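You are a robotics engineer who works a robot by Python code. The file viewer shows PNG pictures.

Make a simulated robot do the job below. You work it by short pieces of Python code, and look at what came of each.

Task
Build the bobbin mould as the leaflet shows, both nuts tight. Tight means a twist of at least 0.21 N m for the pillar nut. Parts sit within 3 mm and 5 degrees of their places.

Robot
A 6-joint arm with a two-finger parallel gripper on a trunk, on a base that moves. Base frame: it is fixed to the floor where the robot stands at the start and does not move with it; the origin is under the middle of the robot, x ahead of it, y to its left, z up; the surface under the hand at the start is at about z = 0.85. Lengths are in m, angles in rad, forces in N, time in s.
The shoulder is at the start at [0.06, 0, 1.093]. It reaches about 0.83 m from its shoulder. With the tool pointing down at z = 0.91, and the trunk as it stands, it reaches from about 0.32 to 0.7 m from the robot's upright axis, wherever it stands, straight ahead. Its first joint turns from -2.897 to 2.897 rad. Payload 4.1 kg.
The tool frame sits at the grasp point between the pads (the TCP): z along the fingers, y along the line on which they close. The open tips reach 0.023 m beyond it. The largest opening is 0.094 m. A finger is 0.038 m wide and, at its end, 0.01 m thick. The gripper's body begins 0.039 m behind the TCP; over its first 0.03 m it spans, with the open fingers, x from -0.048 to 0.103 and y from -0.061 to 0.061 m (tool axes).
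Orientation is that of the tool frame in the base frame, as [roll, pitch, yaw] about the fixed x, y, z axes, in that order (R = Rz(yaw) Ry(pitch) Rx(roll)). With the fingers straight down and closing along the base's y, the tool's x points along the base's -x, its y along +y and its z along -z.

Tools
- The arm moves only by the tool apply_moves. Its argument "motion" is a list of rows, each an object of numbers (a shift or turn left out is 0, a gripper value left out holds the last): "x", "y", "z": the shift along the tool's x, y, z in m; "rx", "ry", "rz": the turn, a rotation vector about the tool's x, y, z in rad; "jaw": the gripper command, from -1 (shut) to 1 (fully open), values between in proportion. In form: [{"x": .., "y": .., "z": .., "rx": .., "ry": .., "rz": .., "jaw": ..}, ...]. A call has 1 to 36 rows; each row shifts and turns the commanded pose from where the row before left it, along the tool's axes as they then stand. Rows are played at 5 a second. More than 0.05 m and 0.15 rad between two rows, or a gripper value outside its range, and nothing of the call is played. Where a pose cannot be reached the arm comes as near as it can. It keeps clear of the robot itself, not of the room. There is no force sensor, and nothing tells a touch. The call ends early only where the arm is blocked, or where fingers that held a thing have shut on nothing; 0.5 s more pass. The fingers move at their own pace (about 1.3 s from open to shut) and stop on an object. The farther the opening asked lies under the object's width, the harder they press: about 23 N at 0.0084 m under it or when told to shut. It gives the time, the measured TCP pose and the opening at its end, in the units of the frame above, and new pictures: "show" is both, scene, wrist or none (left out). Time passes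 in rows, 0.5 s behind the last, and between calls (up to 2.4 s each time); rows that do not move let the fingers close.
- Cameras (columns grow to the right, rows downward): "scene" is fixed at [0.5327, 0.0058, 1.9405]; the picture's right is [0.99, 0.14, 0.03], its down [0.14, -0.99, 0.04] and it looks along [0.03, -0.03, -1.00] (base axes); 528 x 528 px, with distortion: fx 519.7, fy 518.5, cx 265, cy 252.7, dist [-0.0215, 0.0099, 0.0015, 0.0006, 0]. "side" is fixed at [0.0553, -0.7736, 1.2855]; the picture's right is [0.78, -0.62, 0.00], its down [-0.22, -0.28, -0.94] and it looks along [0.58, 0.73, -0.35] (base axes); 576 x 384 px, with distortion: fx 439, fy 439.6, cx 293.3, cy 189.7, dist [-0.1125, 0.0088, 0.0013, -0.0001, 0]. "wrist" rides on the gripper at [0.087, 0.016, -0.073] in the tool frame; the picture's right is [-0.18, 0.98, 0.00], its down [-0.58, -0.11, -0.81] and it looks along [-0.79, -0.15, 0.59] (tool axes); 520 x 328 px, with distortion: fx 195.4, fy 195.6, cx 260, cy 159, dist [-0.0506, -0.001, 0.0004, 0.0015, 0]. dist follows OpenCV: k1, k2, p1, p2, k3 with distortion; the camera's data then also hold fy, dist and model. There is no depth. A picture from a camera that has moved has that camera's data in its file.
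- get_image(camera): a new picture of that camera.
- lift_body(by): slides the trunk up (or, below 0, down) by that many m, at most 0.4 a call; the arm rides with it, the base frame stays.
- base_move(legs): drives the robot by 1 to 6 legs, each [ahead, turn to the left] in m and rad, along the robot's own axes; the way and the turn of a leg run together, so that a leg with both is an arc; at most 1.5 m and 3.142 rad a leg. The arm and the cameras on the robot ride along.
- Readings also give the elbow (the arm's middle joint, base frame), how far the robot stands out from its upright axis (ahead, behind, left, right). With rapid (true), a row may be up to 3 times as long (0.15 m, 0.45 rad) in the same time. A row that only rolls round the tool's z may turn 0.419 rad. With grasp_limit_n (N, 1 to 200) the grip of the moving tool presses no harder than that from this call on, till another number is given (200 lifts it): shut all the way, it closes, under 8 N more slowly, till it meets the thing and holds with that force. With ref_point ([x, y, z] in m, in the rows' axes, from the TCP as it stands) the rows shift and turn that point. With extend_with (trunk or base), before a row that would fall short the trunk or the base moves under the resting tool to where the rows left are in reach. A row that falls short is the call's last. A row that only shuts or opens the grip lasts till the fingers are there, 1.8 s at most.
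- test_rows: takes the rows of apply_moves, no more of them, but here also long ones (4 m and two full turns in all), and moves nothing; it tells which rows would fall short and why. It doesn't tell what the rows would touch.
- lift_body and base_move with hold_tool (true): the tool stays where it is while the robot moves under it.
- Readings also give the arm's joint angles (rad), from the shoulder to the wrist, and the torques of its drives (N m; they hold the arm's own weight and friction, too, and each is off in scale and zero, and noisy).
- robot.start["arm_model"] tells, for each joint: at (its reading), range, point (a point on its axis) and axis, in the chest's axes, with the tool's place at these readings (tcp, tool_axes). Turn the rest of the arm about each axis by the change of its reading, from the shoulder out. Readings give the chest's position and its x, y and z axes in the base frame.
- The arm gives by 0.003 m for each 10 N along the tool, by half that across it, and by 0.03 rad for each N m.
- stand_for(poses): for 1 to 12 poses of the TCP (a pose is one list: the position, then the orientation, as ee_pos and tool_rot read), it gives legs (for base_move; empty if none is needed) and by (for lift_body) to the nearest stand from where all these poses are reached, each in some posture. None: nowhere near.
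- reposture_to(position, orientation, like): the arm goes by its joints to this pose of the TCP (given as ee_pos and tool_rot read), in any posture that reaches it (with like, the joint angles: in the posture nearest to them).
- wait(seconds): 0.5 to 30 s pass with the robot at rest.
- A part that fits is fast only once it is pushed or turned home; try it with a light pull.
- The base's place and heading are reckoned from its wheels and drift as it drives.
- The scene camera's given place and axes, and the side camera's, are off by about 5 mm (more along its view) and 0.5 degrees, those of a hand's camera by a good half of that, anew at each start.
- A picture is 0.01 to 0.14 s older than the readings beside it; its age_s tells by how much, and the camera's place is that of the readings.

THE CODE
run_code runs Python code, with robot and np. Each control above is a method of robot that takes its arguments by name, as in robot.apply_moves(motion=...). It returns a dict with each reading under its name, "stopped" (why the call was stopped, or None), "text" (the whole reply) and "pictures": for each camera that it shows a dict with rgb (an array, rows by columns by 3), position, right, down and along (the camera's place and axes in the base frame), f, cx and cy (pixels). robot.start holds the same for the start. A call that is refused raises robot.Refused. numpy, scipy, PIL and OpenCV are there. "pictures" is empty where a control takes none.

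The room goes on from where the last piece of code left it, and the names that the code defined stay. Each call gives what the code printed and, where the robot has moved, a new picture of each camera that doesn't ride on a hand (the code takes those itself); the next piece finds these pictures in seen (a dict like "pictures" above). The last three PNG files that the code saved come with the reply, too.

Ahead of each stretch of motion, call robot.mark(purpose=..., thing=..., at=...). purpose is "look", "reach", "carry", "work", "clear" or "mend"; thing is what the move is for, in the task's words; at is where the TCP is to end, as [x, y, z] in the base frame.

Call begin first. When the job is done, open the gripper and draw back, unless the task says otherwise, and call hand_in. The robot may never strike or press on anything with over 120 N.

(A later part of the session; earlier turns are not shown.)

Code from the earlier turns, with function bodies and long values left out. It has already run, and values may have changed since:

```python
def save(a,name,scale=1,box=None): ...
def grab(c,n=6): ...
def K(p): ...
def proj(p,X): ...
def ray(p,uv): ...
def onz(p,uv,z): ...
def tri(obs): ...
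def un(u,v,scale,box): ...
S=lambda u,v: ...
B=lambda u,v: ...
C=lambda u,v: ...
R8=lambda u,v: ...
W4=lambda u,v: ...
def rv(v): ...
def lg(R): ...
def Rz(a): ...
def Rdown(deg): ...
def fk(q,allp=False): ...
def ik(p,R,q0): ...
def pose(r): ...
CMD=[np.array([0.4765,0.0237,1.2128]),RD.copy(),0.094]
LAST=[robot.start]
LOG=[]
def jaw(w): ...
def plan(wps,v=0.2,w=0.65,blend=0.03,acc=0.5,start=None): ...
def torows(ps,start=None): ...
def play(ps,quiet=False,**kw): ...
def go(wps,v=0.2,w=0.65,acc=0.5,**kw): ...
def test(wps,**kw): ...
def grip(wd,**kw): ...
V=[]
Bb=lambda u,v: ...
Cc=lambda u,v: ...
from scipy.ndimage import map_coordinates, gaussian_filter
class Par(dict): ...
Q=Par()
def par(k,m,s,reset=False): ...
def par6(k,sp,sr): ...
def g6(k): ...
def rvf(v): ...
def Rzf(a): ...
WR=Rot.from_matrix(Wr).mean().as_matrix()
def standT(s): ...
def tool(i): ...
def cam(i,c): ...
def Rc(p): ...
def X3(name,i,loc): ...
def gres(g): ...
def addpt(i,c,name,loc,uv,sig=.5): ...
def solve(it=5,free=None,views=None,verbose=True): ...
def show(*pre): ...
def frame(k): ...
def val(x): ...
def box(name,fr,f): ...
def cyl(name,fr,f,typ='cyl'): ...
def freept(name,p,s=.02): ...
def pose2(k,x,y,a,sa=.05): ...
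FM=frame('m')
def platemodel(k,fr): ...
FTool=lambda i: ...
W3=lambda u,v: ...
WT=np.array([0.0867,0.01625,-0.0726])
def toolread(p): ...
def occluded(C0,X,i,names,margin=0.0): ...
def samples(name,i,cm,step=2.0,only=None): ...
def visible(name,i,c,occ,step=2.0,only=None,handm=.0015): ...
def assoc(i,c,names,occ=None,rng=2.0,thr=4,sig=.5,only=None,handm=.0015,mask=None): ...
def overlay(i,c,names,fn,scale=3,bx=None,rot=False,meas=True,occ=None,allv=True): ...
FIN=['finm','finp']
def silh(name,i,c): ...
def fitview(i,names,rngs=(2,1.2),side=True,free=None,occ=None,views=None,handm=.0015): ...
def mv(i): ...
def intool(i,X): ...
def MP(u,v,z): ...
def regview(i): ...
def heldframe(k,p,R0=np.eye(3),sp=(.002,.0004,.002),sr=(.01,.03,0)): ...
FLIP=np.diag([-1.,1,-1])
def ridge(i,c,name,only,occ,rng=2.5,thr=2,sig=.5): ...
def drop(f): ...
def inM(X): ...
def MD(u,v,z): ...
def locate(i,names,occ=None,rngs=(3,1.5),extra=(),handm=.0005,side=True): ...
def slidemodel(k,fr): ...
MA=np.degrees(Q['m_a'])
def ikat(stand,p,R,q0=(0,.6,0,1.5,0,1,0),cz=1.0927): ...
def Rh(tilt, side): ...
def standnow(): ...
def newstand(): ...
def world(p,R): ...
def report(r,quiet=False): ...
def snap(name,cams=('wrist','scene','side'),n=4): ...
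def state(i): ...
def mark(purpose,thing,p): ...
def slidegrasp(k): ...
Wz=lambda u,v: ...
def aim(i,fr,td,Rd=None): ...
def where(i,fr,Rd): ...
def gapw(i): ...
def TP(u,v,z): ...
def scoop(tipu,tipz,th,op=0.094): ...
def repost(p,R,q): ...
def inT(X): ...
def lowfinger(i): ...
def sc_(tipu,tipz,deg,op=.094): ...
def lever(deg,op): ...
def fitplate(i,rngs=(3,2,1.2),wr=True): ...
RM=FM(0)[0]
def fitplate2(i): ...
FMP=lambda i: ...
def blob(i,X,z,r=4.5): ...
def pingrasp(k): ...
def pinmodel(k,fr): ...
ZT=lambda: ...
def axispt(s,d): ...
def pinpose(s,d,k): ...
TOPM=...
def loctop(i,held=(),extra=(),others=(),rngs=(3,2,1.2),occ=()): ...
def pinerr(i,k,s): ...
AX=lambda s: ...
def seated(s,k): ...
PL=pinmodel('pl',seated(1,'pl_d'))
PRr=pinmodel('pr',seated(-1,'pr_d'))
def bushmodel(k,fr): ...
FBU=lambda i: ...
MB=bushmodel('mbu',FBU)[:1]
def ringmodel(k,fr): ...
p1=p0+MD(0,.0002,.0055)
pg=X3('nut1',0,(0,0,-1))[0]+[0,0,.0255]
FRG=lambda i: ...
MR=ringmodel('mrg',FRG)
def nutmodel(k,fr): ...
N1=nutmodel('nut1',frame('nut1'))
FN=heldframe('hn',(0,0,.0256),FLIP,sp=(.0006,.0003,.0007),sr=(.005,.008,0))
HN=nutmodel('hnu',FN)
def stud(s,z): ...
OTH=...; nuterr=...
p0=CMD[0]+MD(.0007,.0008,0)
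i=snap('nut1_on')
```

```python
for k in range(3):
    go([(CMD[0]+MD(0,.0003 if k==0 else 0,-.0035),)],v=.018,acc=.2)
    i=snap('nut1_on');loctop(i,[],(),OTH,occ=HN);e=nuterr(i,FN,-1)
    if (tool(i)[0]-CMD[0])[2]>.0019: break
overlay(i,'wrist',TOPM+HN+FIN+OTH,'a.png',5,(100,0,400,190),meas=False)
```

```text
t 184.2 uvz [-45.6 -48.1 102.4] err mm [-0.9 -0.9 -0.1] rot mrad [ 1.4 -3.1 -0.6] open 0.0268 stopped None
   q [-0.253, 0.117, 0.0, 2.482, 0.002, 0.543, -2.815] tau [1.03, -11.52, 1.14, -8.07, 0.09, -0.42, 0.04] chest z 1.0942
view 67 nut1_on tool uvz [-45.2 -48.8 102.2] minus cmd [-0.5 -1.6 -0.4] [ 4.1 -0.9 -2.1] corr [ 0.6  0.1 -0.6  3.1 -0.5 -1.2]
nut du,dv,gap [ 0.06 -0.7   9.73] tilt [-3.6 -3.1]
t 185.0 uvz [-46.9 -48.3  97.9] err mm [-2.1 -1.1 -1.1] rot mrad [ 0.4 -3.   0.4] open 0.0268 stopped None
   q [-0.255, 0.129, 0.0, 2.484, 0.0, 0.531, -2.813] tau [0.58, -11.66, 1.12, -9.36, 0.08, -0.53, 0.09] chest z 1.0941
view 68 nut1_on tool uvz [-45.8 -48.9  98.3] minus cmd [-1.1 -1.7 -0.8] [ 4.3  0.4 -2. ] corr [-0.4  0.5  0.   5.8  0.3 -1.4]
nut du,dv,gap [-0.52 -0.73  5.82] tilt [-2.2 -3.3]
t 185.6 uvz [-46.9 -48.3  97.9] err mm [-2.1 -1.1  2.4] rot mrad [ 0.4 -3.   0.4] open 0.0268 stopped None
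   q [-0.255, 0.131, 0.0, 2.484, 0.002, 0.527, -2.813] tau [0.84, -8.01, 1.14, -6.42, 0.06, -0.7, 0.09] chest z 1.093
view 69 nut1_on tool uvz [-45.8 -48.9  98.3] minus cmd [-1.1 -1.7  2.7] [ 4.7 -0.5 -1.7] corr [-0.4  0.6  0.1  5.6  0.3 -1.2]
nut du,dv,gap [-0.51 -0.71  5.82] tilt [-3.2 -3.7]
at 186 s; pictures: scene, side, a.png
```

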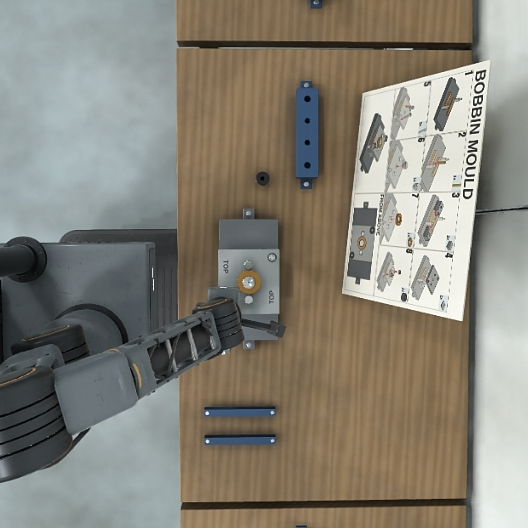

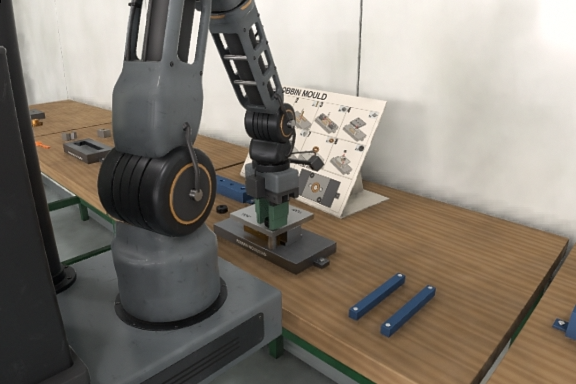

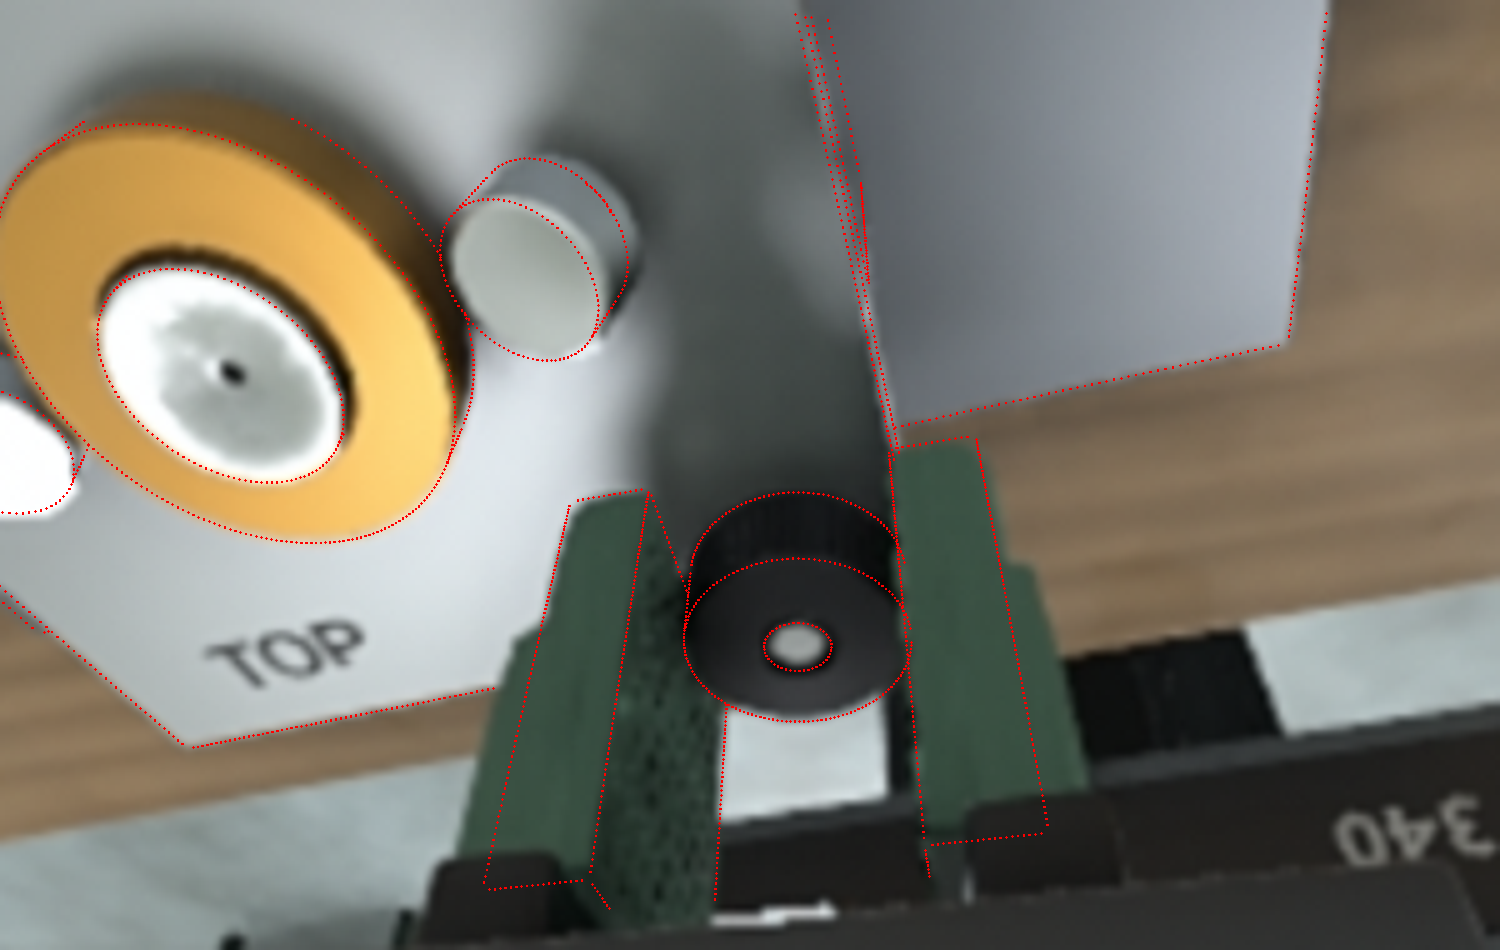

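```python
def roll(total,ref=None,step=.36,pre=(),post=(),quiet=False,**kw):
    n=int(np.ceil(abs(total)/step))+1;w=np.ones(n)
    if n>2: w[0]=w[-1]=.5
    an=total*w/w.sum();rows=list(pre)+[{'rz':float(a)} for a in an]+list(post)
    if ref is not None: kw['ref_point']=[float(x) for x in ref]
    r=robot.apply_moves(motion=rows,**kw)
    rf=np.zeros(3) if ref is None else np.array(ref);p=CMD[0]+CMD[1]@rf;R=CMD[1]
    for row in rows:
        p=p+R@[row.get(k,0) for k in 'xyz'];R=R@rv([0,0,row.get('rz',0)])
        if 'jaw' in row: CMD[2]=(row['jaw']+1)*.047
    CMD[0],CMD[1]=p-R@rf,R;report(r,quiet);return r
def shiftrow(d): return dict(zip('xyz',[float(x) for x in CMD[1].T@d]))
mark('work','first nut',stud(-1,.0925))
roll(2.85,ref=[-.0007,0,0],pre=[shiftrow(MD(-.0005,-.0002,.0005))])
i=snap('nut1_t');loctop(i,[],(),OTH+['nut2'],occ=HN);e=nuterr(i,FN,-1)
overlay(i,'wrist',TOPM+HN+FIN+OTH,'a.png',4,(60,0,460,190),meas=False)
```

```text
t 188.0 uvz [-46.4 -49.   98.4] err mm [ 0.2 -1.5  2.4] rot mrad [ 0.3 -4.  -0.6] open 0.0268 stopped None
   q [-0.257, 0.129, 0.0, 2.487, -0.002, 0.525, 0.04] tau [0.53, -9.77, 1.13, -4.12, 0.32, -0.06, 0.06] chest z 1.0938
view 70 nut1_t tool uvz [-46.9 -48.   97.3] minus cmd [-0.3 -0.5  1.2] [-1.6 -7.   0.8] corr [ 0.2 -0.2 -0.6 -0.5 -4.4 -1.1]
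nut du,dv,gap [0.07 0.04 4.83] tilt [-4.2  1.4]
at 188 s; pictures: scene, side, a.png
```

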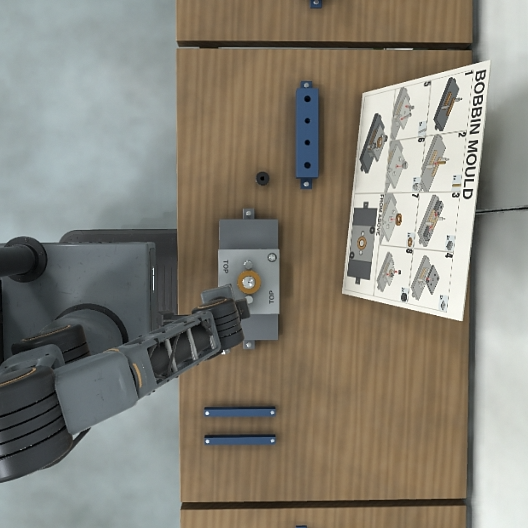

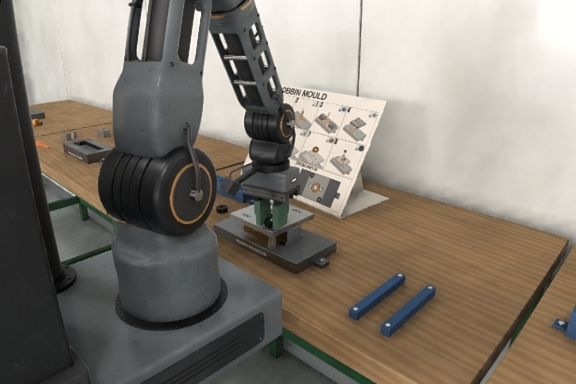

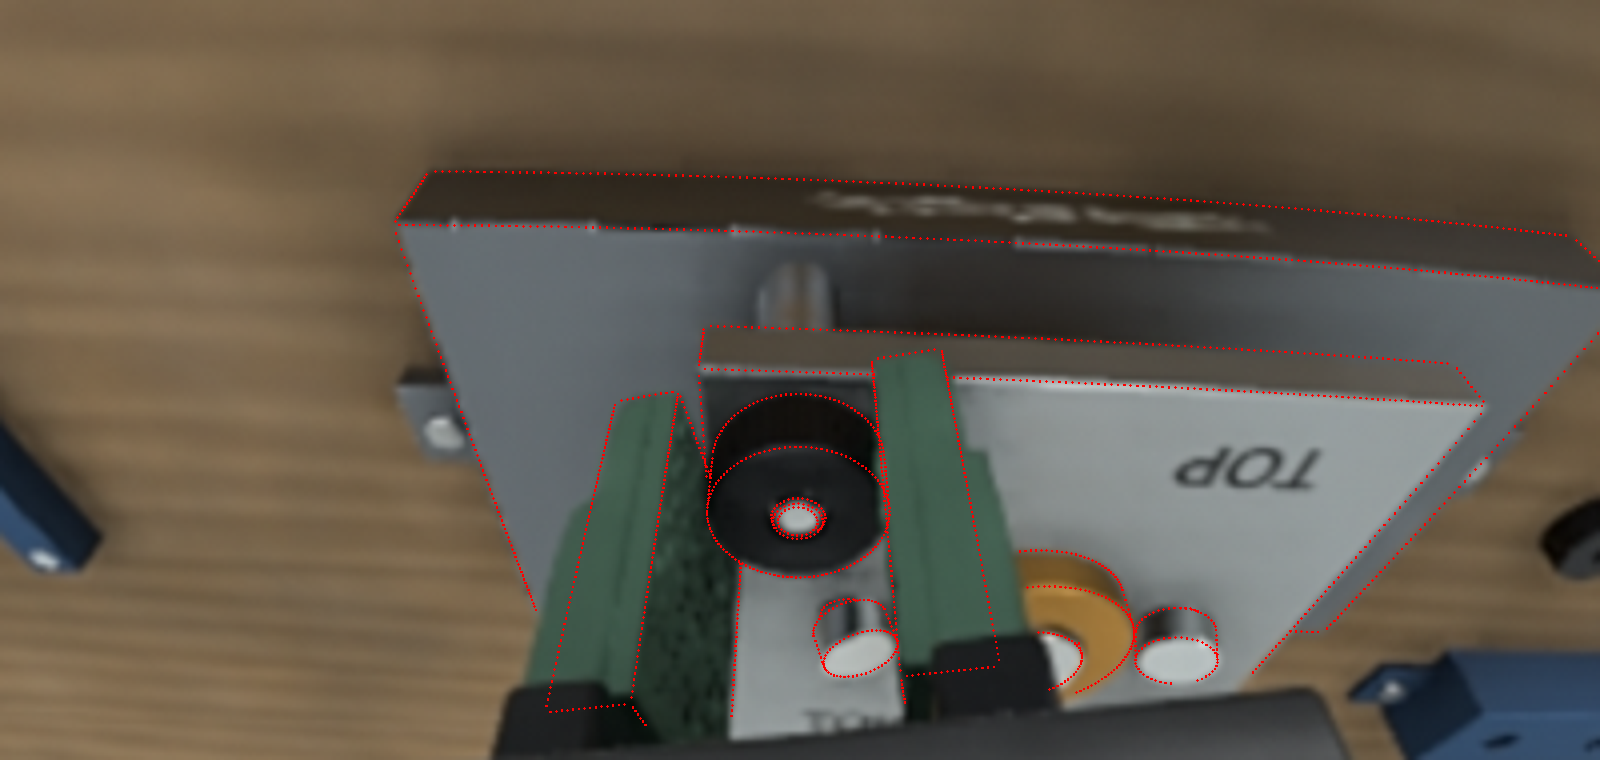

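```python
def studrow(i):
    im=V[i]['wrist']['rgb'].astype(float).mean(2)[118:143,250:270];w=np.clip(im-(im.max()*.6+np.median(im)*.4),0,None);yy,xx=np.mgrid[118:143,250:270]
    return np.array([(w*xx).sum(),(w*yy).sum()])/w.sum()
print(studrow(i-1),studrow(i))
roll(2.85,ref=[-.0007,0,0])
i=snap('nut1_t');loctop(i,[],(),OTH+['nut2'],occ=HN);e=nuterr(i,FN,-1);print(studrow(i))
overlay(i,'wrist',TOPM+HN+FIN+OTH,'a.png',4,(60,0,460,190),meas=False)
save(np.hstack([np.clip(V[j]['wrist']['rgb'][90:155,230:290]*1.8,0,255).astype(np.uint8) for j in(i-2,i-1,i)]),'b.png',8)
```

```text
[259.327  129.0784] [259.1713 129.073 ]
t 190.2 uvz [-45.8 -49.3  97.6] err mm [-0.5 -2.3  1.6] rot mrad [-3.7  1.3  1.2] open 0.0268 stopped None
   q [-0.257, 0.134, 0.0, 2.484, -0.003, 0.527, 2.892] tau [0.52, -10.98, 1.16, -6.46, 0.24, -0.15, 0.06] chest z 1.0938
view 71 nut1_t tool uvz [-45.9 -47.9  97.2] minus cmd [-0.6 -0.9  1.1] [-0.4  1.5  2.5] corr [ 0.8  1.  -0.7  2.2  0.5  1. ]
nut du,dv,gap [-0.6  -0.36  4.7 ] tilt [-1.3 -0.2]
[260.8268 130.8284]
at 190 s; pictures: scene, side, a.png, b.png
```

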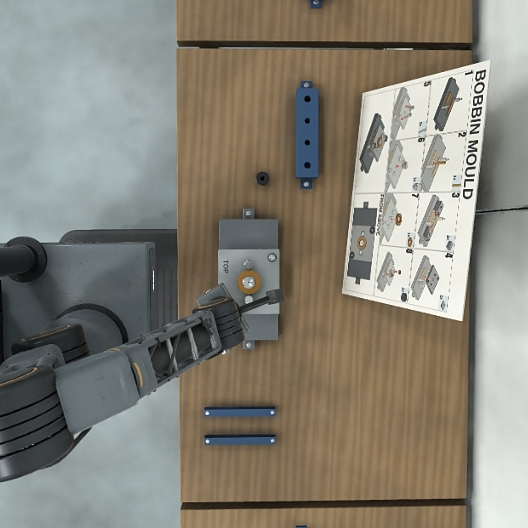

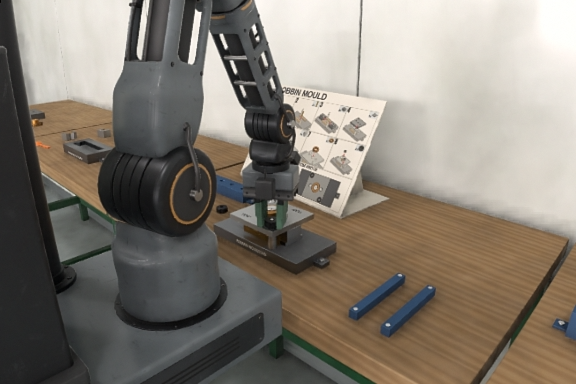

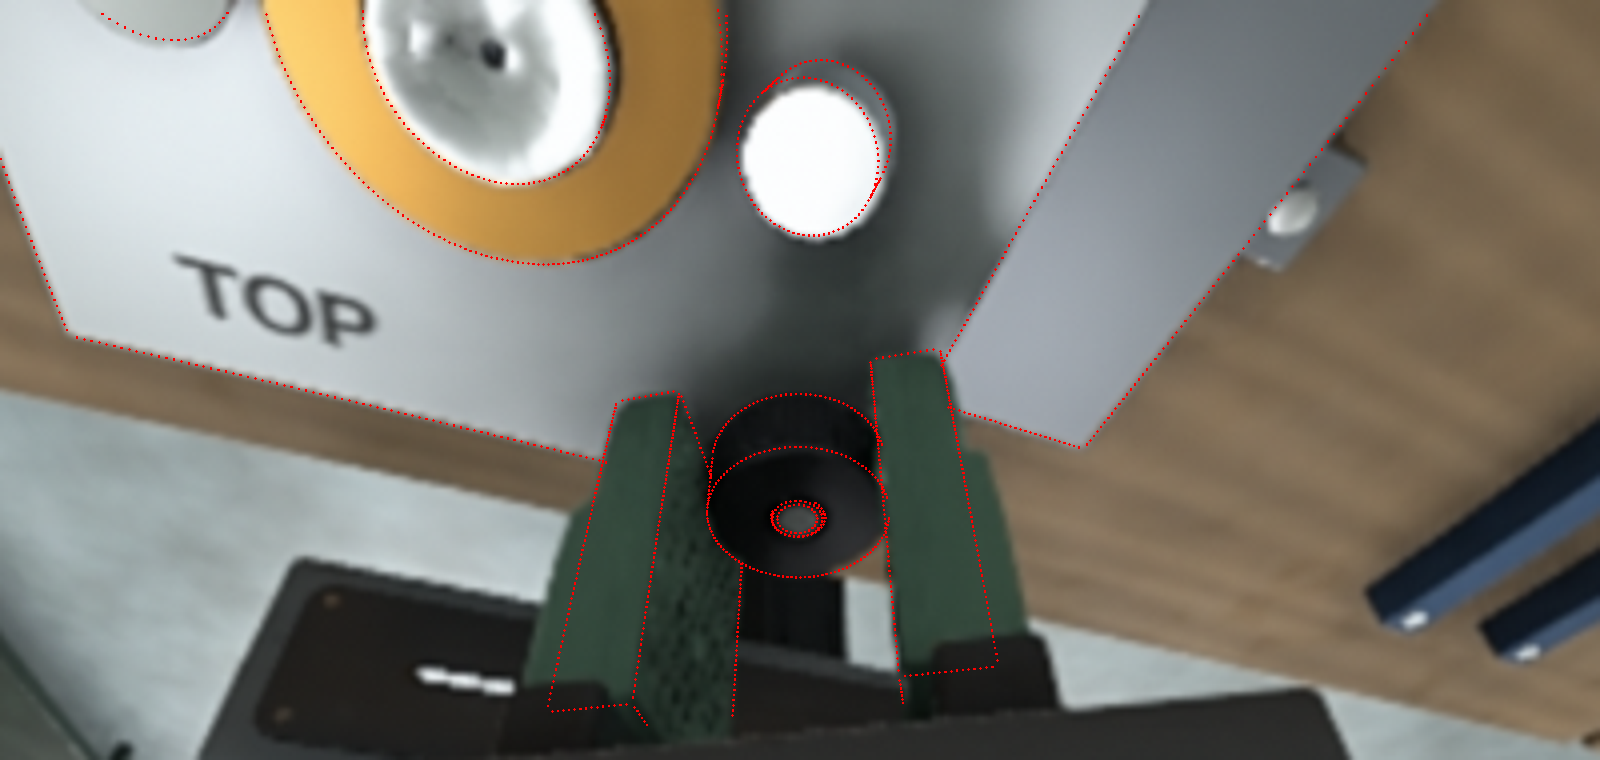

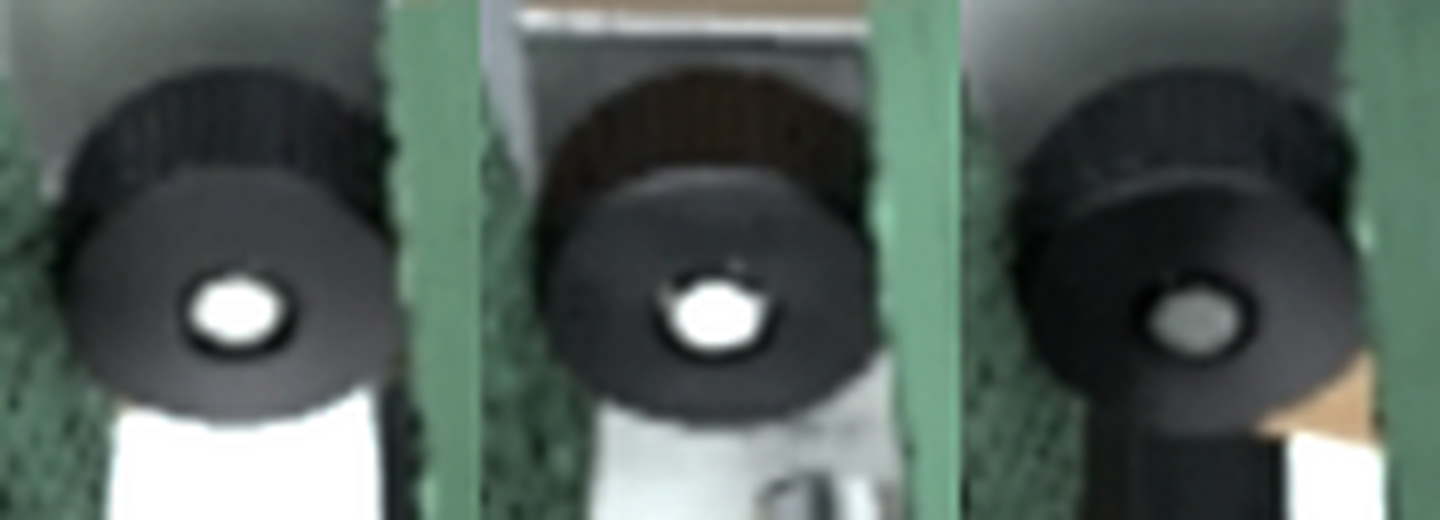

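```python
def stroke(s,fr,held,dz_open=0,dx=0,ang=5.8,back=5.8,others=()):
    a=shiftrow(np.array([0,0,dz_open]));a['x']+=dx
    roll(-back,pre=[{'jaw':jaw(.036)}]+([a] if abs(dz_open)+abs(dx)>0 else []),step=.41,quiet=True)
    r=roll(ang,pre=[{'jaw':-1.},shiftrow(np.array([0,0,-.0006*ang/5.8]))],step=.39)
    i=snap('nut_t');loctop(i,[],(),OTH+list(others),occ=held);e=nuterr(i,fr,s)
    return i,e,r
i,e,r=stroke(-1,FN,HN,dz_open=.001,dx=-.0007)
if r['joint torques'][6]<.16 and not r['stopped']:
    i,e,r=stroke(-1,FN,HN,dz_open=-.00055)
overlay(i,'wrist',TOPM+HN+FIN+OTH,'a.png',4,(60,0,460,190),meas=False)
save(np.hstack([np.clip(V[j]['wrist']['rgb'][90:155,230:290]*1.8,0,255).astype(np.uint8) for j in(i-2,i-1,i)]),'b.png',8)
```

```text
t 199.2 uvz [-45.7 -49.3  94.9] err mm [ 0.2 -2.  -1.5] rot mrad [-0.5 -0.3 -4.8] open 0.0268 stopped None
   q [-0.257, 0.138, 0.0, 2.485, -0.002, 0.518, 2.897] tau [0.1, -11.64, 1.16, -7.42, 0.42, -0.02, 0.03] chest z 1.0937
view 72 nut_t tool uvz [-45.7 -47.8  95.4] minus cmd [ 0.2 -0.4 -1.1] [ 0.4 -0.3 -2.6] corr [-0.4 -0.2 -0.5  0.9 -0.4  3. ]
nut du,dv,gap [-0.34 -0.16  2.88] tilt [-3.1 -1. ]
t 207.8 uvz [-45.4 -48.4  93.3] err mm [ 0.6 -1.1 -2. ] rot mrad [-0.5 -0.3 -3.8] open 0.0269 stopped None
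   q [-0.257, 0.141, 0.0, 2.487, -0.003, 0.513, 2.896] tau [0.53, -11.98, 1.25, -5.51, 0.31, 0.26, 0.09] chest z 1.0937
view 73 nut_t tool uvz [-44.5 -47.7  94.2] minus cmd [ 1.4 -0.3 -1.1] [ 0.1  2.9 -2.1] corr [-1.1 -0.7  0.7  0.1  4.6  1.2]
nut du,dv,gap [ 0.74 -0.07  1.74] tilt [ 0.2 -0.8]
at 208 s; pictures: scene, side, a.png, b.png
```

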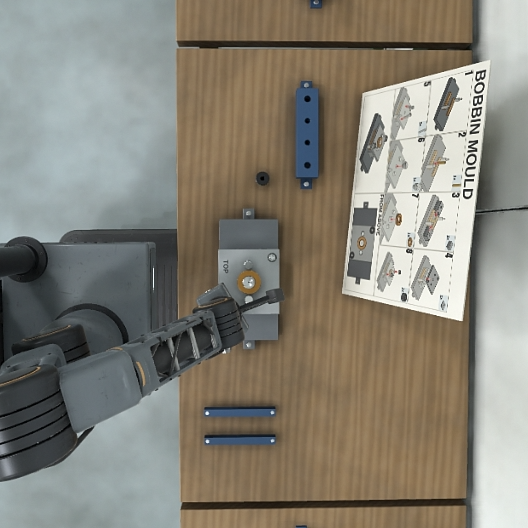

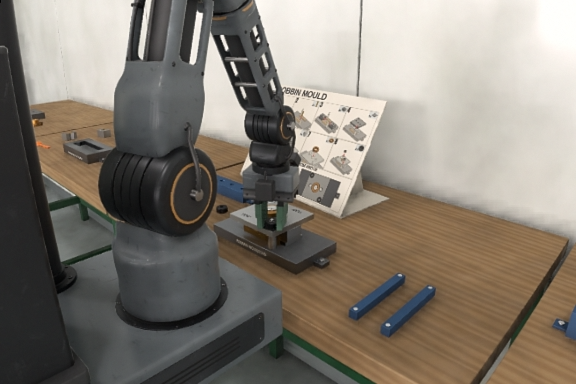

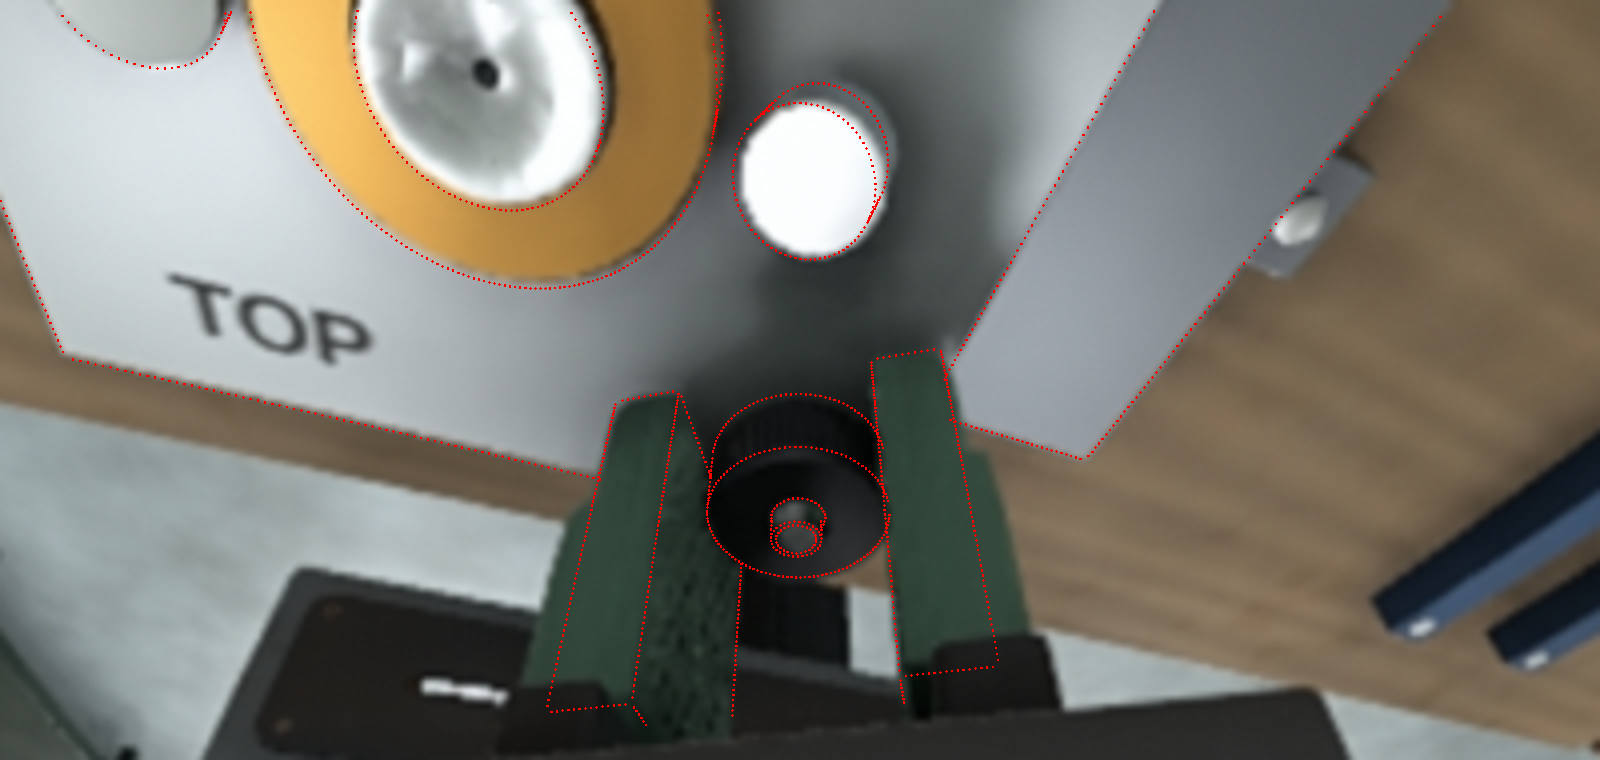

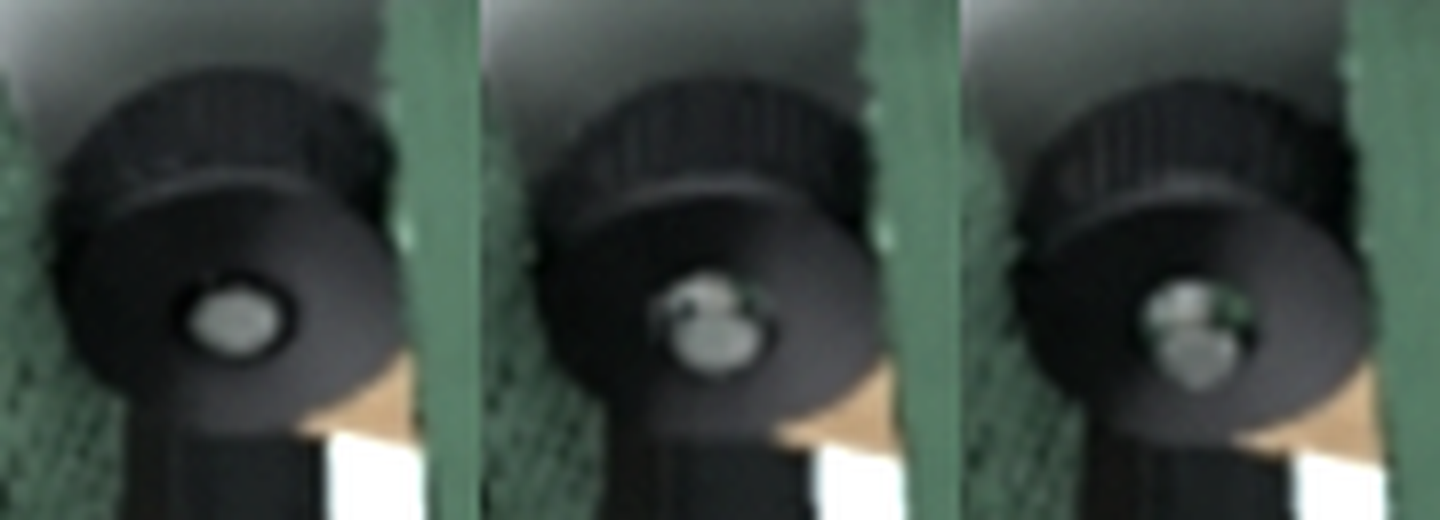

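```python
t7=[l['r']['joint torques'][6] for l in LOG];print(np.median(t7),np.std(t7))
i,e,r=stroke(-1,FN,HN,dz_open=-.0002)
def finish(s,fr,held,dz_open=-.0003,piece=1.45,regrip=True,total=5.8,others=()):
    if regrip: roll(-total,pre=[{'jaw':jaw(.036)},shiftrow(np.array([0,0,dz_open]))],step=.41,quiet=True)
    done=0;pre=[{'jaw':-1.},shiftrow(np.array([0,0,-.0005]))] if regrip else []
    while done<total-.01:
        a=min(piece,total-done);r=roll(a,pre=pre,step=.37);pre=[];done+=a
        if r['joint torques'][6]>.17 or r['joint torques'][6]<-.08 or r['stopped']: break
    i=snap('nut_f');loctop(i,[],(),OTH+list(others),occ=held);e=nuterr(i,fr,s);return i,e,r
if abs(r['joint torques'][6]-.05)<.11 and not r['stopped']:
    i,e,r=finish(-1,FN,HN)
overlay(i,'wrist',TOPM+FIN+OTH,'a.png',4,(60,0,460,190),meas=False)
save(np.hstack([np.clip(V[j]['wrist']['rgb'][90:155,230:290]*1.8,0,255).astype(np.uint8) for j in(i-2,i-1,i)]),'b.png',8)
```

```text
0.05 0.040369624189222825
t 216.7 uvz [-46.5 -48.5  93.9] err mm [-0.6 -1.1 -0.6] rot mrad [-1.9  0.1 -5.8] open 0.0269 stopped None
   q [-0.257, 0.147, 0.0, 2.487, -0.003, 0.511, 2.897] tau [-0.04, -12.37, 1.07, -7.56, 0.48, -0.09, 0.07] chest z 1.0938
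view 74 nut_t tool uvz [-45.9 -47.9  93.2] minus cmd [-0.  -0.6 -1.3] [-0.4  1.2 -4.3] corr [-0.  -0.6  0.   2.1  0.9  1.2]
nut du,dv,gap [-0.6  -0.37  0.71] tilt [-1.6 -0.2]
t 223.4 uvz [-46.6 -48.8  93.2] err mm [-0.7 -1.4 -0.5] rot mrad [-1.9 -0.9 -4.6] open 0.0269 stopped None
   q [-0.257, 0.145, 0.0, 2.487, -0.002, 0.508, -1.454] tau [0.58, -10.79, 1.2, -6.29, 0.07, 0.04, 0.08] chest z 1.0938
t 224.7 uvz [-46.2 -49.   93. ] err mm [-0.2 -1.7 -0.7] rot mrad [-1.8  0.5 -1.6] open 0.0269 stopped None
   q [-0.257, 0.147, 0.0, 2.485, -0.003, 0.51, -0.009] tau [0.77, -11.3, 1.06, -6.15, 0.44, 0.02, 0.08] chest z 1.0938
t 226.0 uvz [-46.5 -48.9  92.8] err mm [-0.6 -1.5 -0.9] rot mrad [1.4 4.5 5.2] open 0.0267 stopped None
   q [-0.255, 0.147, 0.0, 2.485, 0.002, 0.511, 1.431] tau [0.52, -11.41, 1.07, -6.45, 0.23, -0.08, 0.19] chest z 1.0938
view 75 nut_f tool uvz [-46.  -47.5  92.1] minus cmd [-0.1 -0.2 -1.6] [-3.1  6.7  3.9] corr [-1.2  0.1 -0.5 -3.7  3.2 -2.2]
nut du,dv,gap [ 0.12 -0.38 -0.37] tilt [7.  0.3]
at 226 s; pictures: scene, side, a.png, b.png
```

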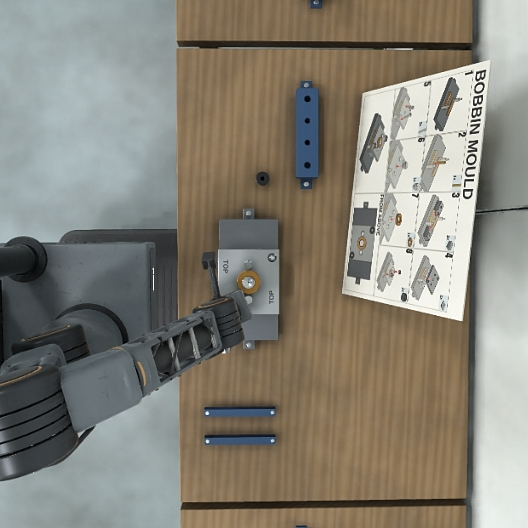

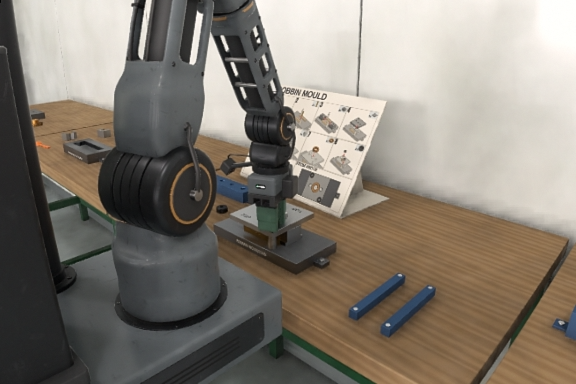

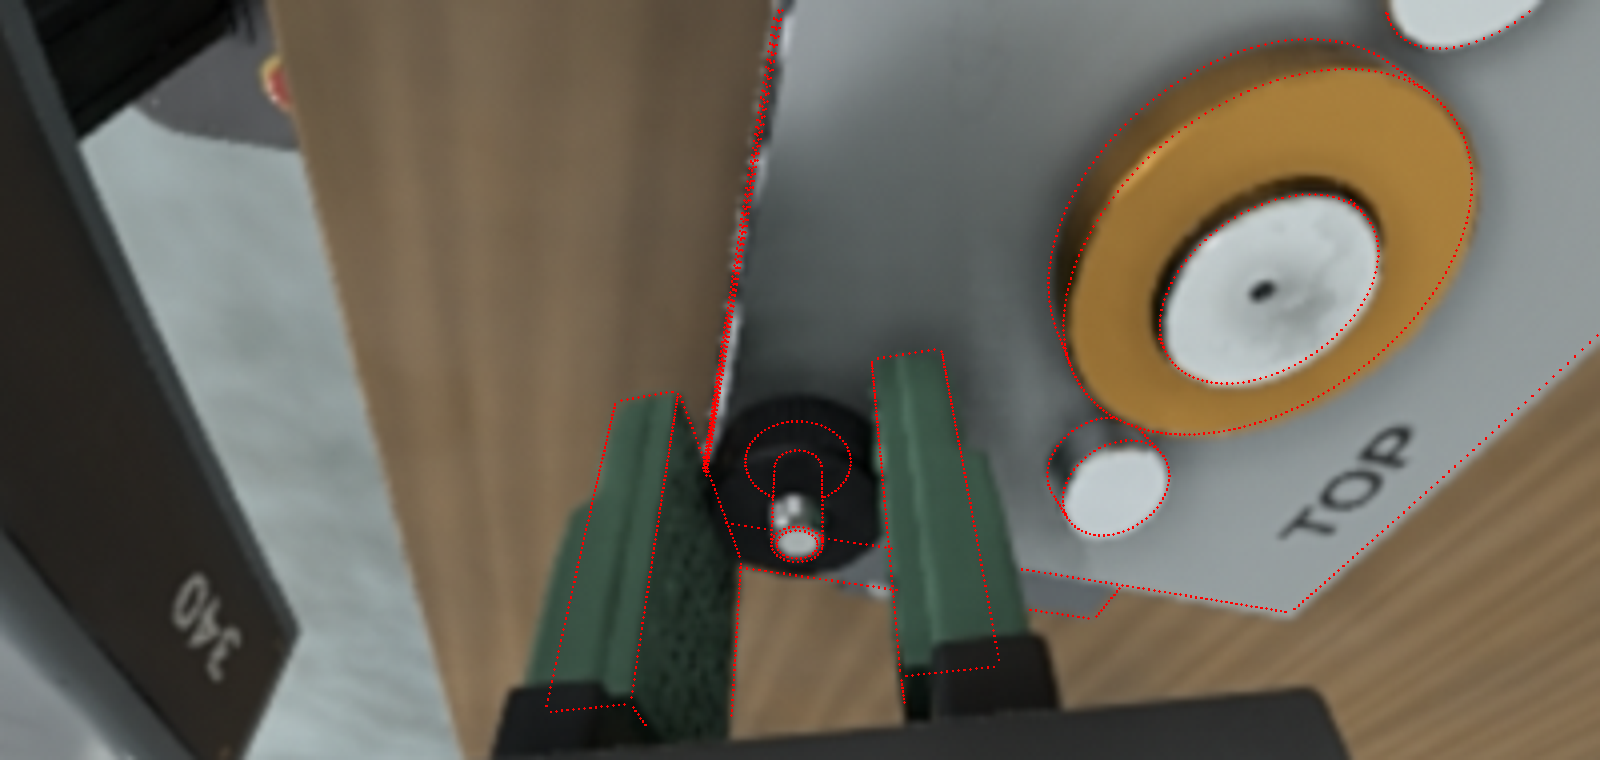

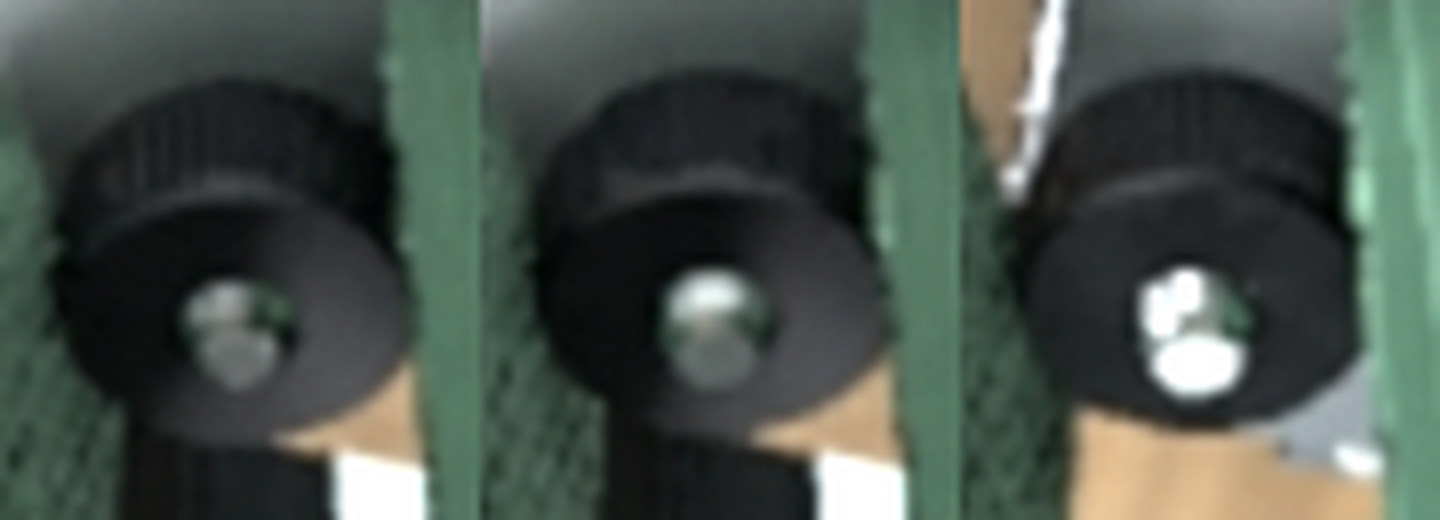

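```python
ims=[V[i]['wrist']['rgb']]
for k in range(3):
    r=roll(.3);ims.append(grab('wrist',6)['rgb'])
    if r['joint torques'][6]>.42 or r['stopped']: break
save(np.hstack([np.clip(a[90:155,230:290]*3.,0,255).astype(np.uint8) for a in ims]),'b.png',6.5)
```

```text
t 226.8 uvz [-46.5 -48.8  92.8] err mm [-0.6 -1.4 -0.9] rot mrad [0.6 4.7 1.2] open 0.0269 stopped None
   q [-0.255, 0.148, 0.0, 2.485, 0.005, 0.51, 1.731] tau [0.76, -11.41, 1.15, -6.6, 0.39, 0.07, 0.23] chest z 1.0938
t 227.5 uvz [-46.4 -48.7  92.7] err mm [-0.5 -1.4 -1. ] rot mrad [3.3 1.  7.2] open 0.0269 stopped None
   q [-0.255, 0.147, 0.0, 2.487, 0.007, 0.508, 2.025] tau [0.74, -11.28, 1.06, -6.22, 0.26, 0.05, 0.28] chest z 1.0938
t 228.7 uvz [-46.2 -48.6  92.7] err mm [-0.3 -1.3 -1. ] rot mrad [1.6 0.9 5.2] open 0.0269 stopped None
   q [-0.253, 0.147, 0.0, 2.487, 0.009, 0.51, 2.323] tau [0.84, -14.15, 1.23, -8.21, 0.38, 0.17, 0.06] chest z 1.0937
at 229 s; pictures: scene, side, b.png
```

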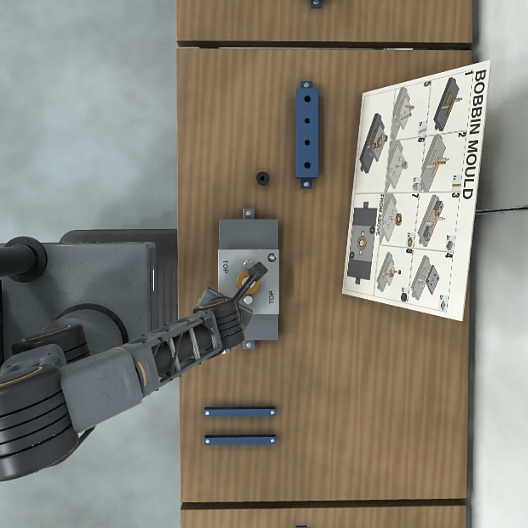

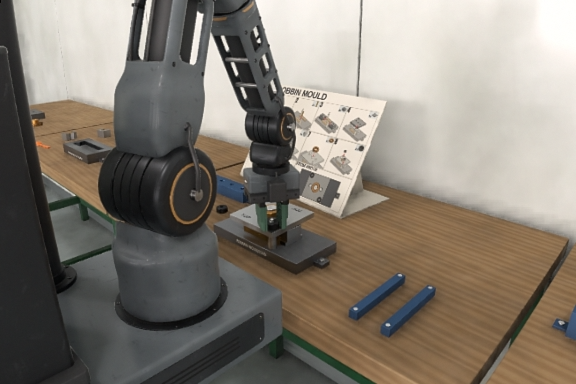

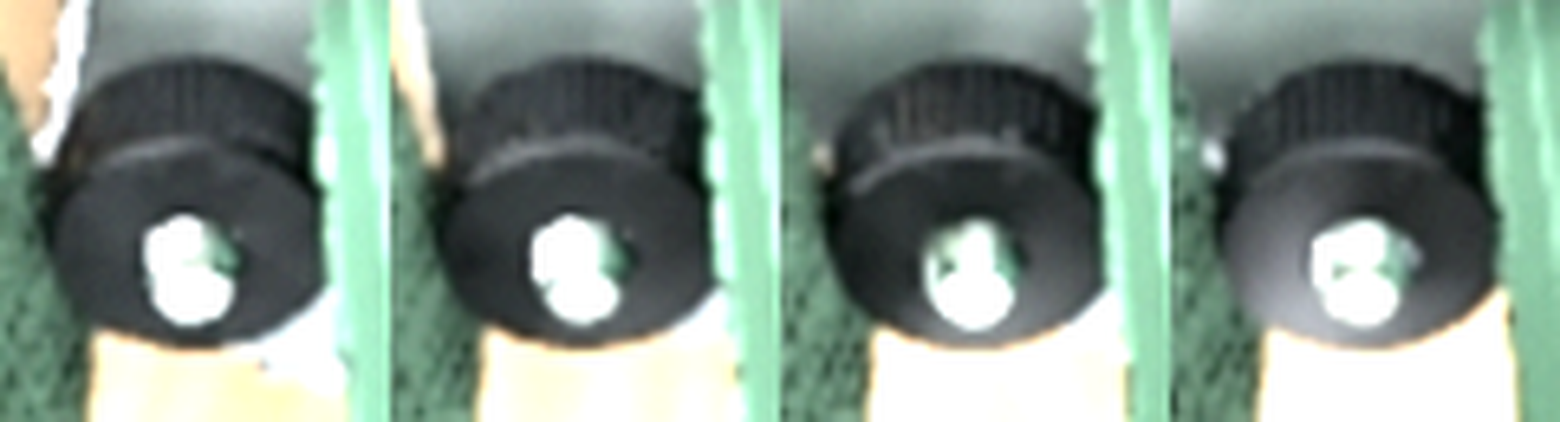

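```python
def knurl(img,x0=-.0005,zs=(.0165,.0235),an=np.radians(np.arange(-40,60,.5))):
    e=g6('wrist');p=V[-1]['wrist'];cm=dict(position=WT+e[:3],M=rvf(e[3:])@WR,f=p['f'],fy=p['fy'],cx=p['cx'],cy=p['cy'],dist=p['dist'])
    g=img.astype(float).mean(2);rows=[]
    for z in np.linspace(*zs,12):
        uv=proj(cm,np.c_[x0+.014*np.cos(an),.014*np.sin(an),z+0*an]);rows.append(map_coordinates(g,[uv[:,1],uv[:,0]],order=3))
    s=np.mean(rows,0);s=(s-gaussian_filter(s,8))*np.hanning(len(s))
    Ns=np.arange(24,90);c=np.array([(s*np.exp(-1j*n*(an-np.radians(10)))).sum() for n in Ns]);return Ns,c,np.array(rows)
out=[]
for a in [V[j]['wrist']['rgb'] for j in(68,69,70,71)]+ims:
    Ns,c,rw=knurl(a);k=np.abs(c).argmax();print(Ns[k],round(abs(c[k]),1),[ (n,round(abs(c[n-24]),1),round(np.degrees(np.angle(c[n-24])))) for n in(48,56,60)])
    rw=rw-gaussian_filter(rw,(0,8));out.append(np.clip(128+rw*40,0,255))
save(np.vstack(out).astype(np.uint8),'a.png',6)
```

```text
47 38.0 [(48, np.float64(36.7), 166), (56, np.float64(17.7), -137), (60, np.float64(9.3), -140)]
47 32.3 [(48, np.float64(29.8), 140), (56, np.float64(11.5), -96), (60, np.float64(6.9), -92)]
45 21.6 [(48, np.float64(18.0), 157), (56, np.float64(8.8), -135), (60, np.float64(6.9), -146)]
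44 23.7 [(48, np.float64(16.2), 131), (56, np.float64(5.0), -113), (60, np.float64(6.6), -127)]
45 31.2 [(48, np.float64(29.7), 3), (56, np.float64(18.3), 23), (60, np.float64(12.7), 25)]
49 28.0 [(48, np.float64(27.9), 42), (56, np.float64(19.0), 0), (60, np.float64(9.7), -5)]
44 53.7 [(48, np.float64(23.5), 81), (56, np.float64(11.7), -26), (60, np.float64(11.9), -12)]
44 39.6 [(48, np.float64(25.2), 127), (56, np.float64(10.8), -92), (60, np.float64(8.7), -67)]
at 229 s; pictures: a.png
```

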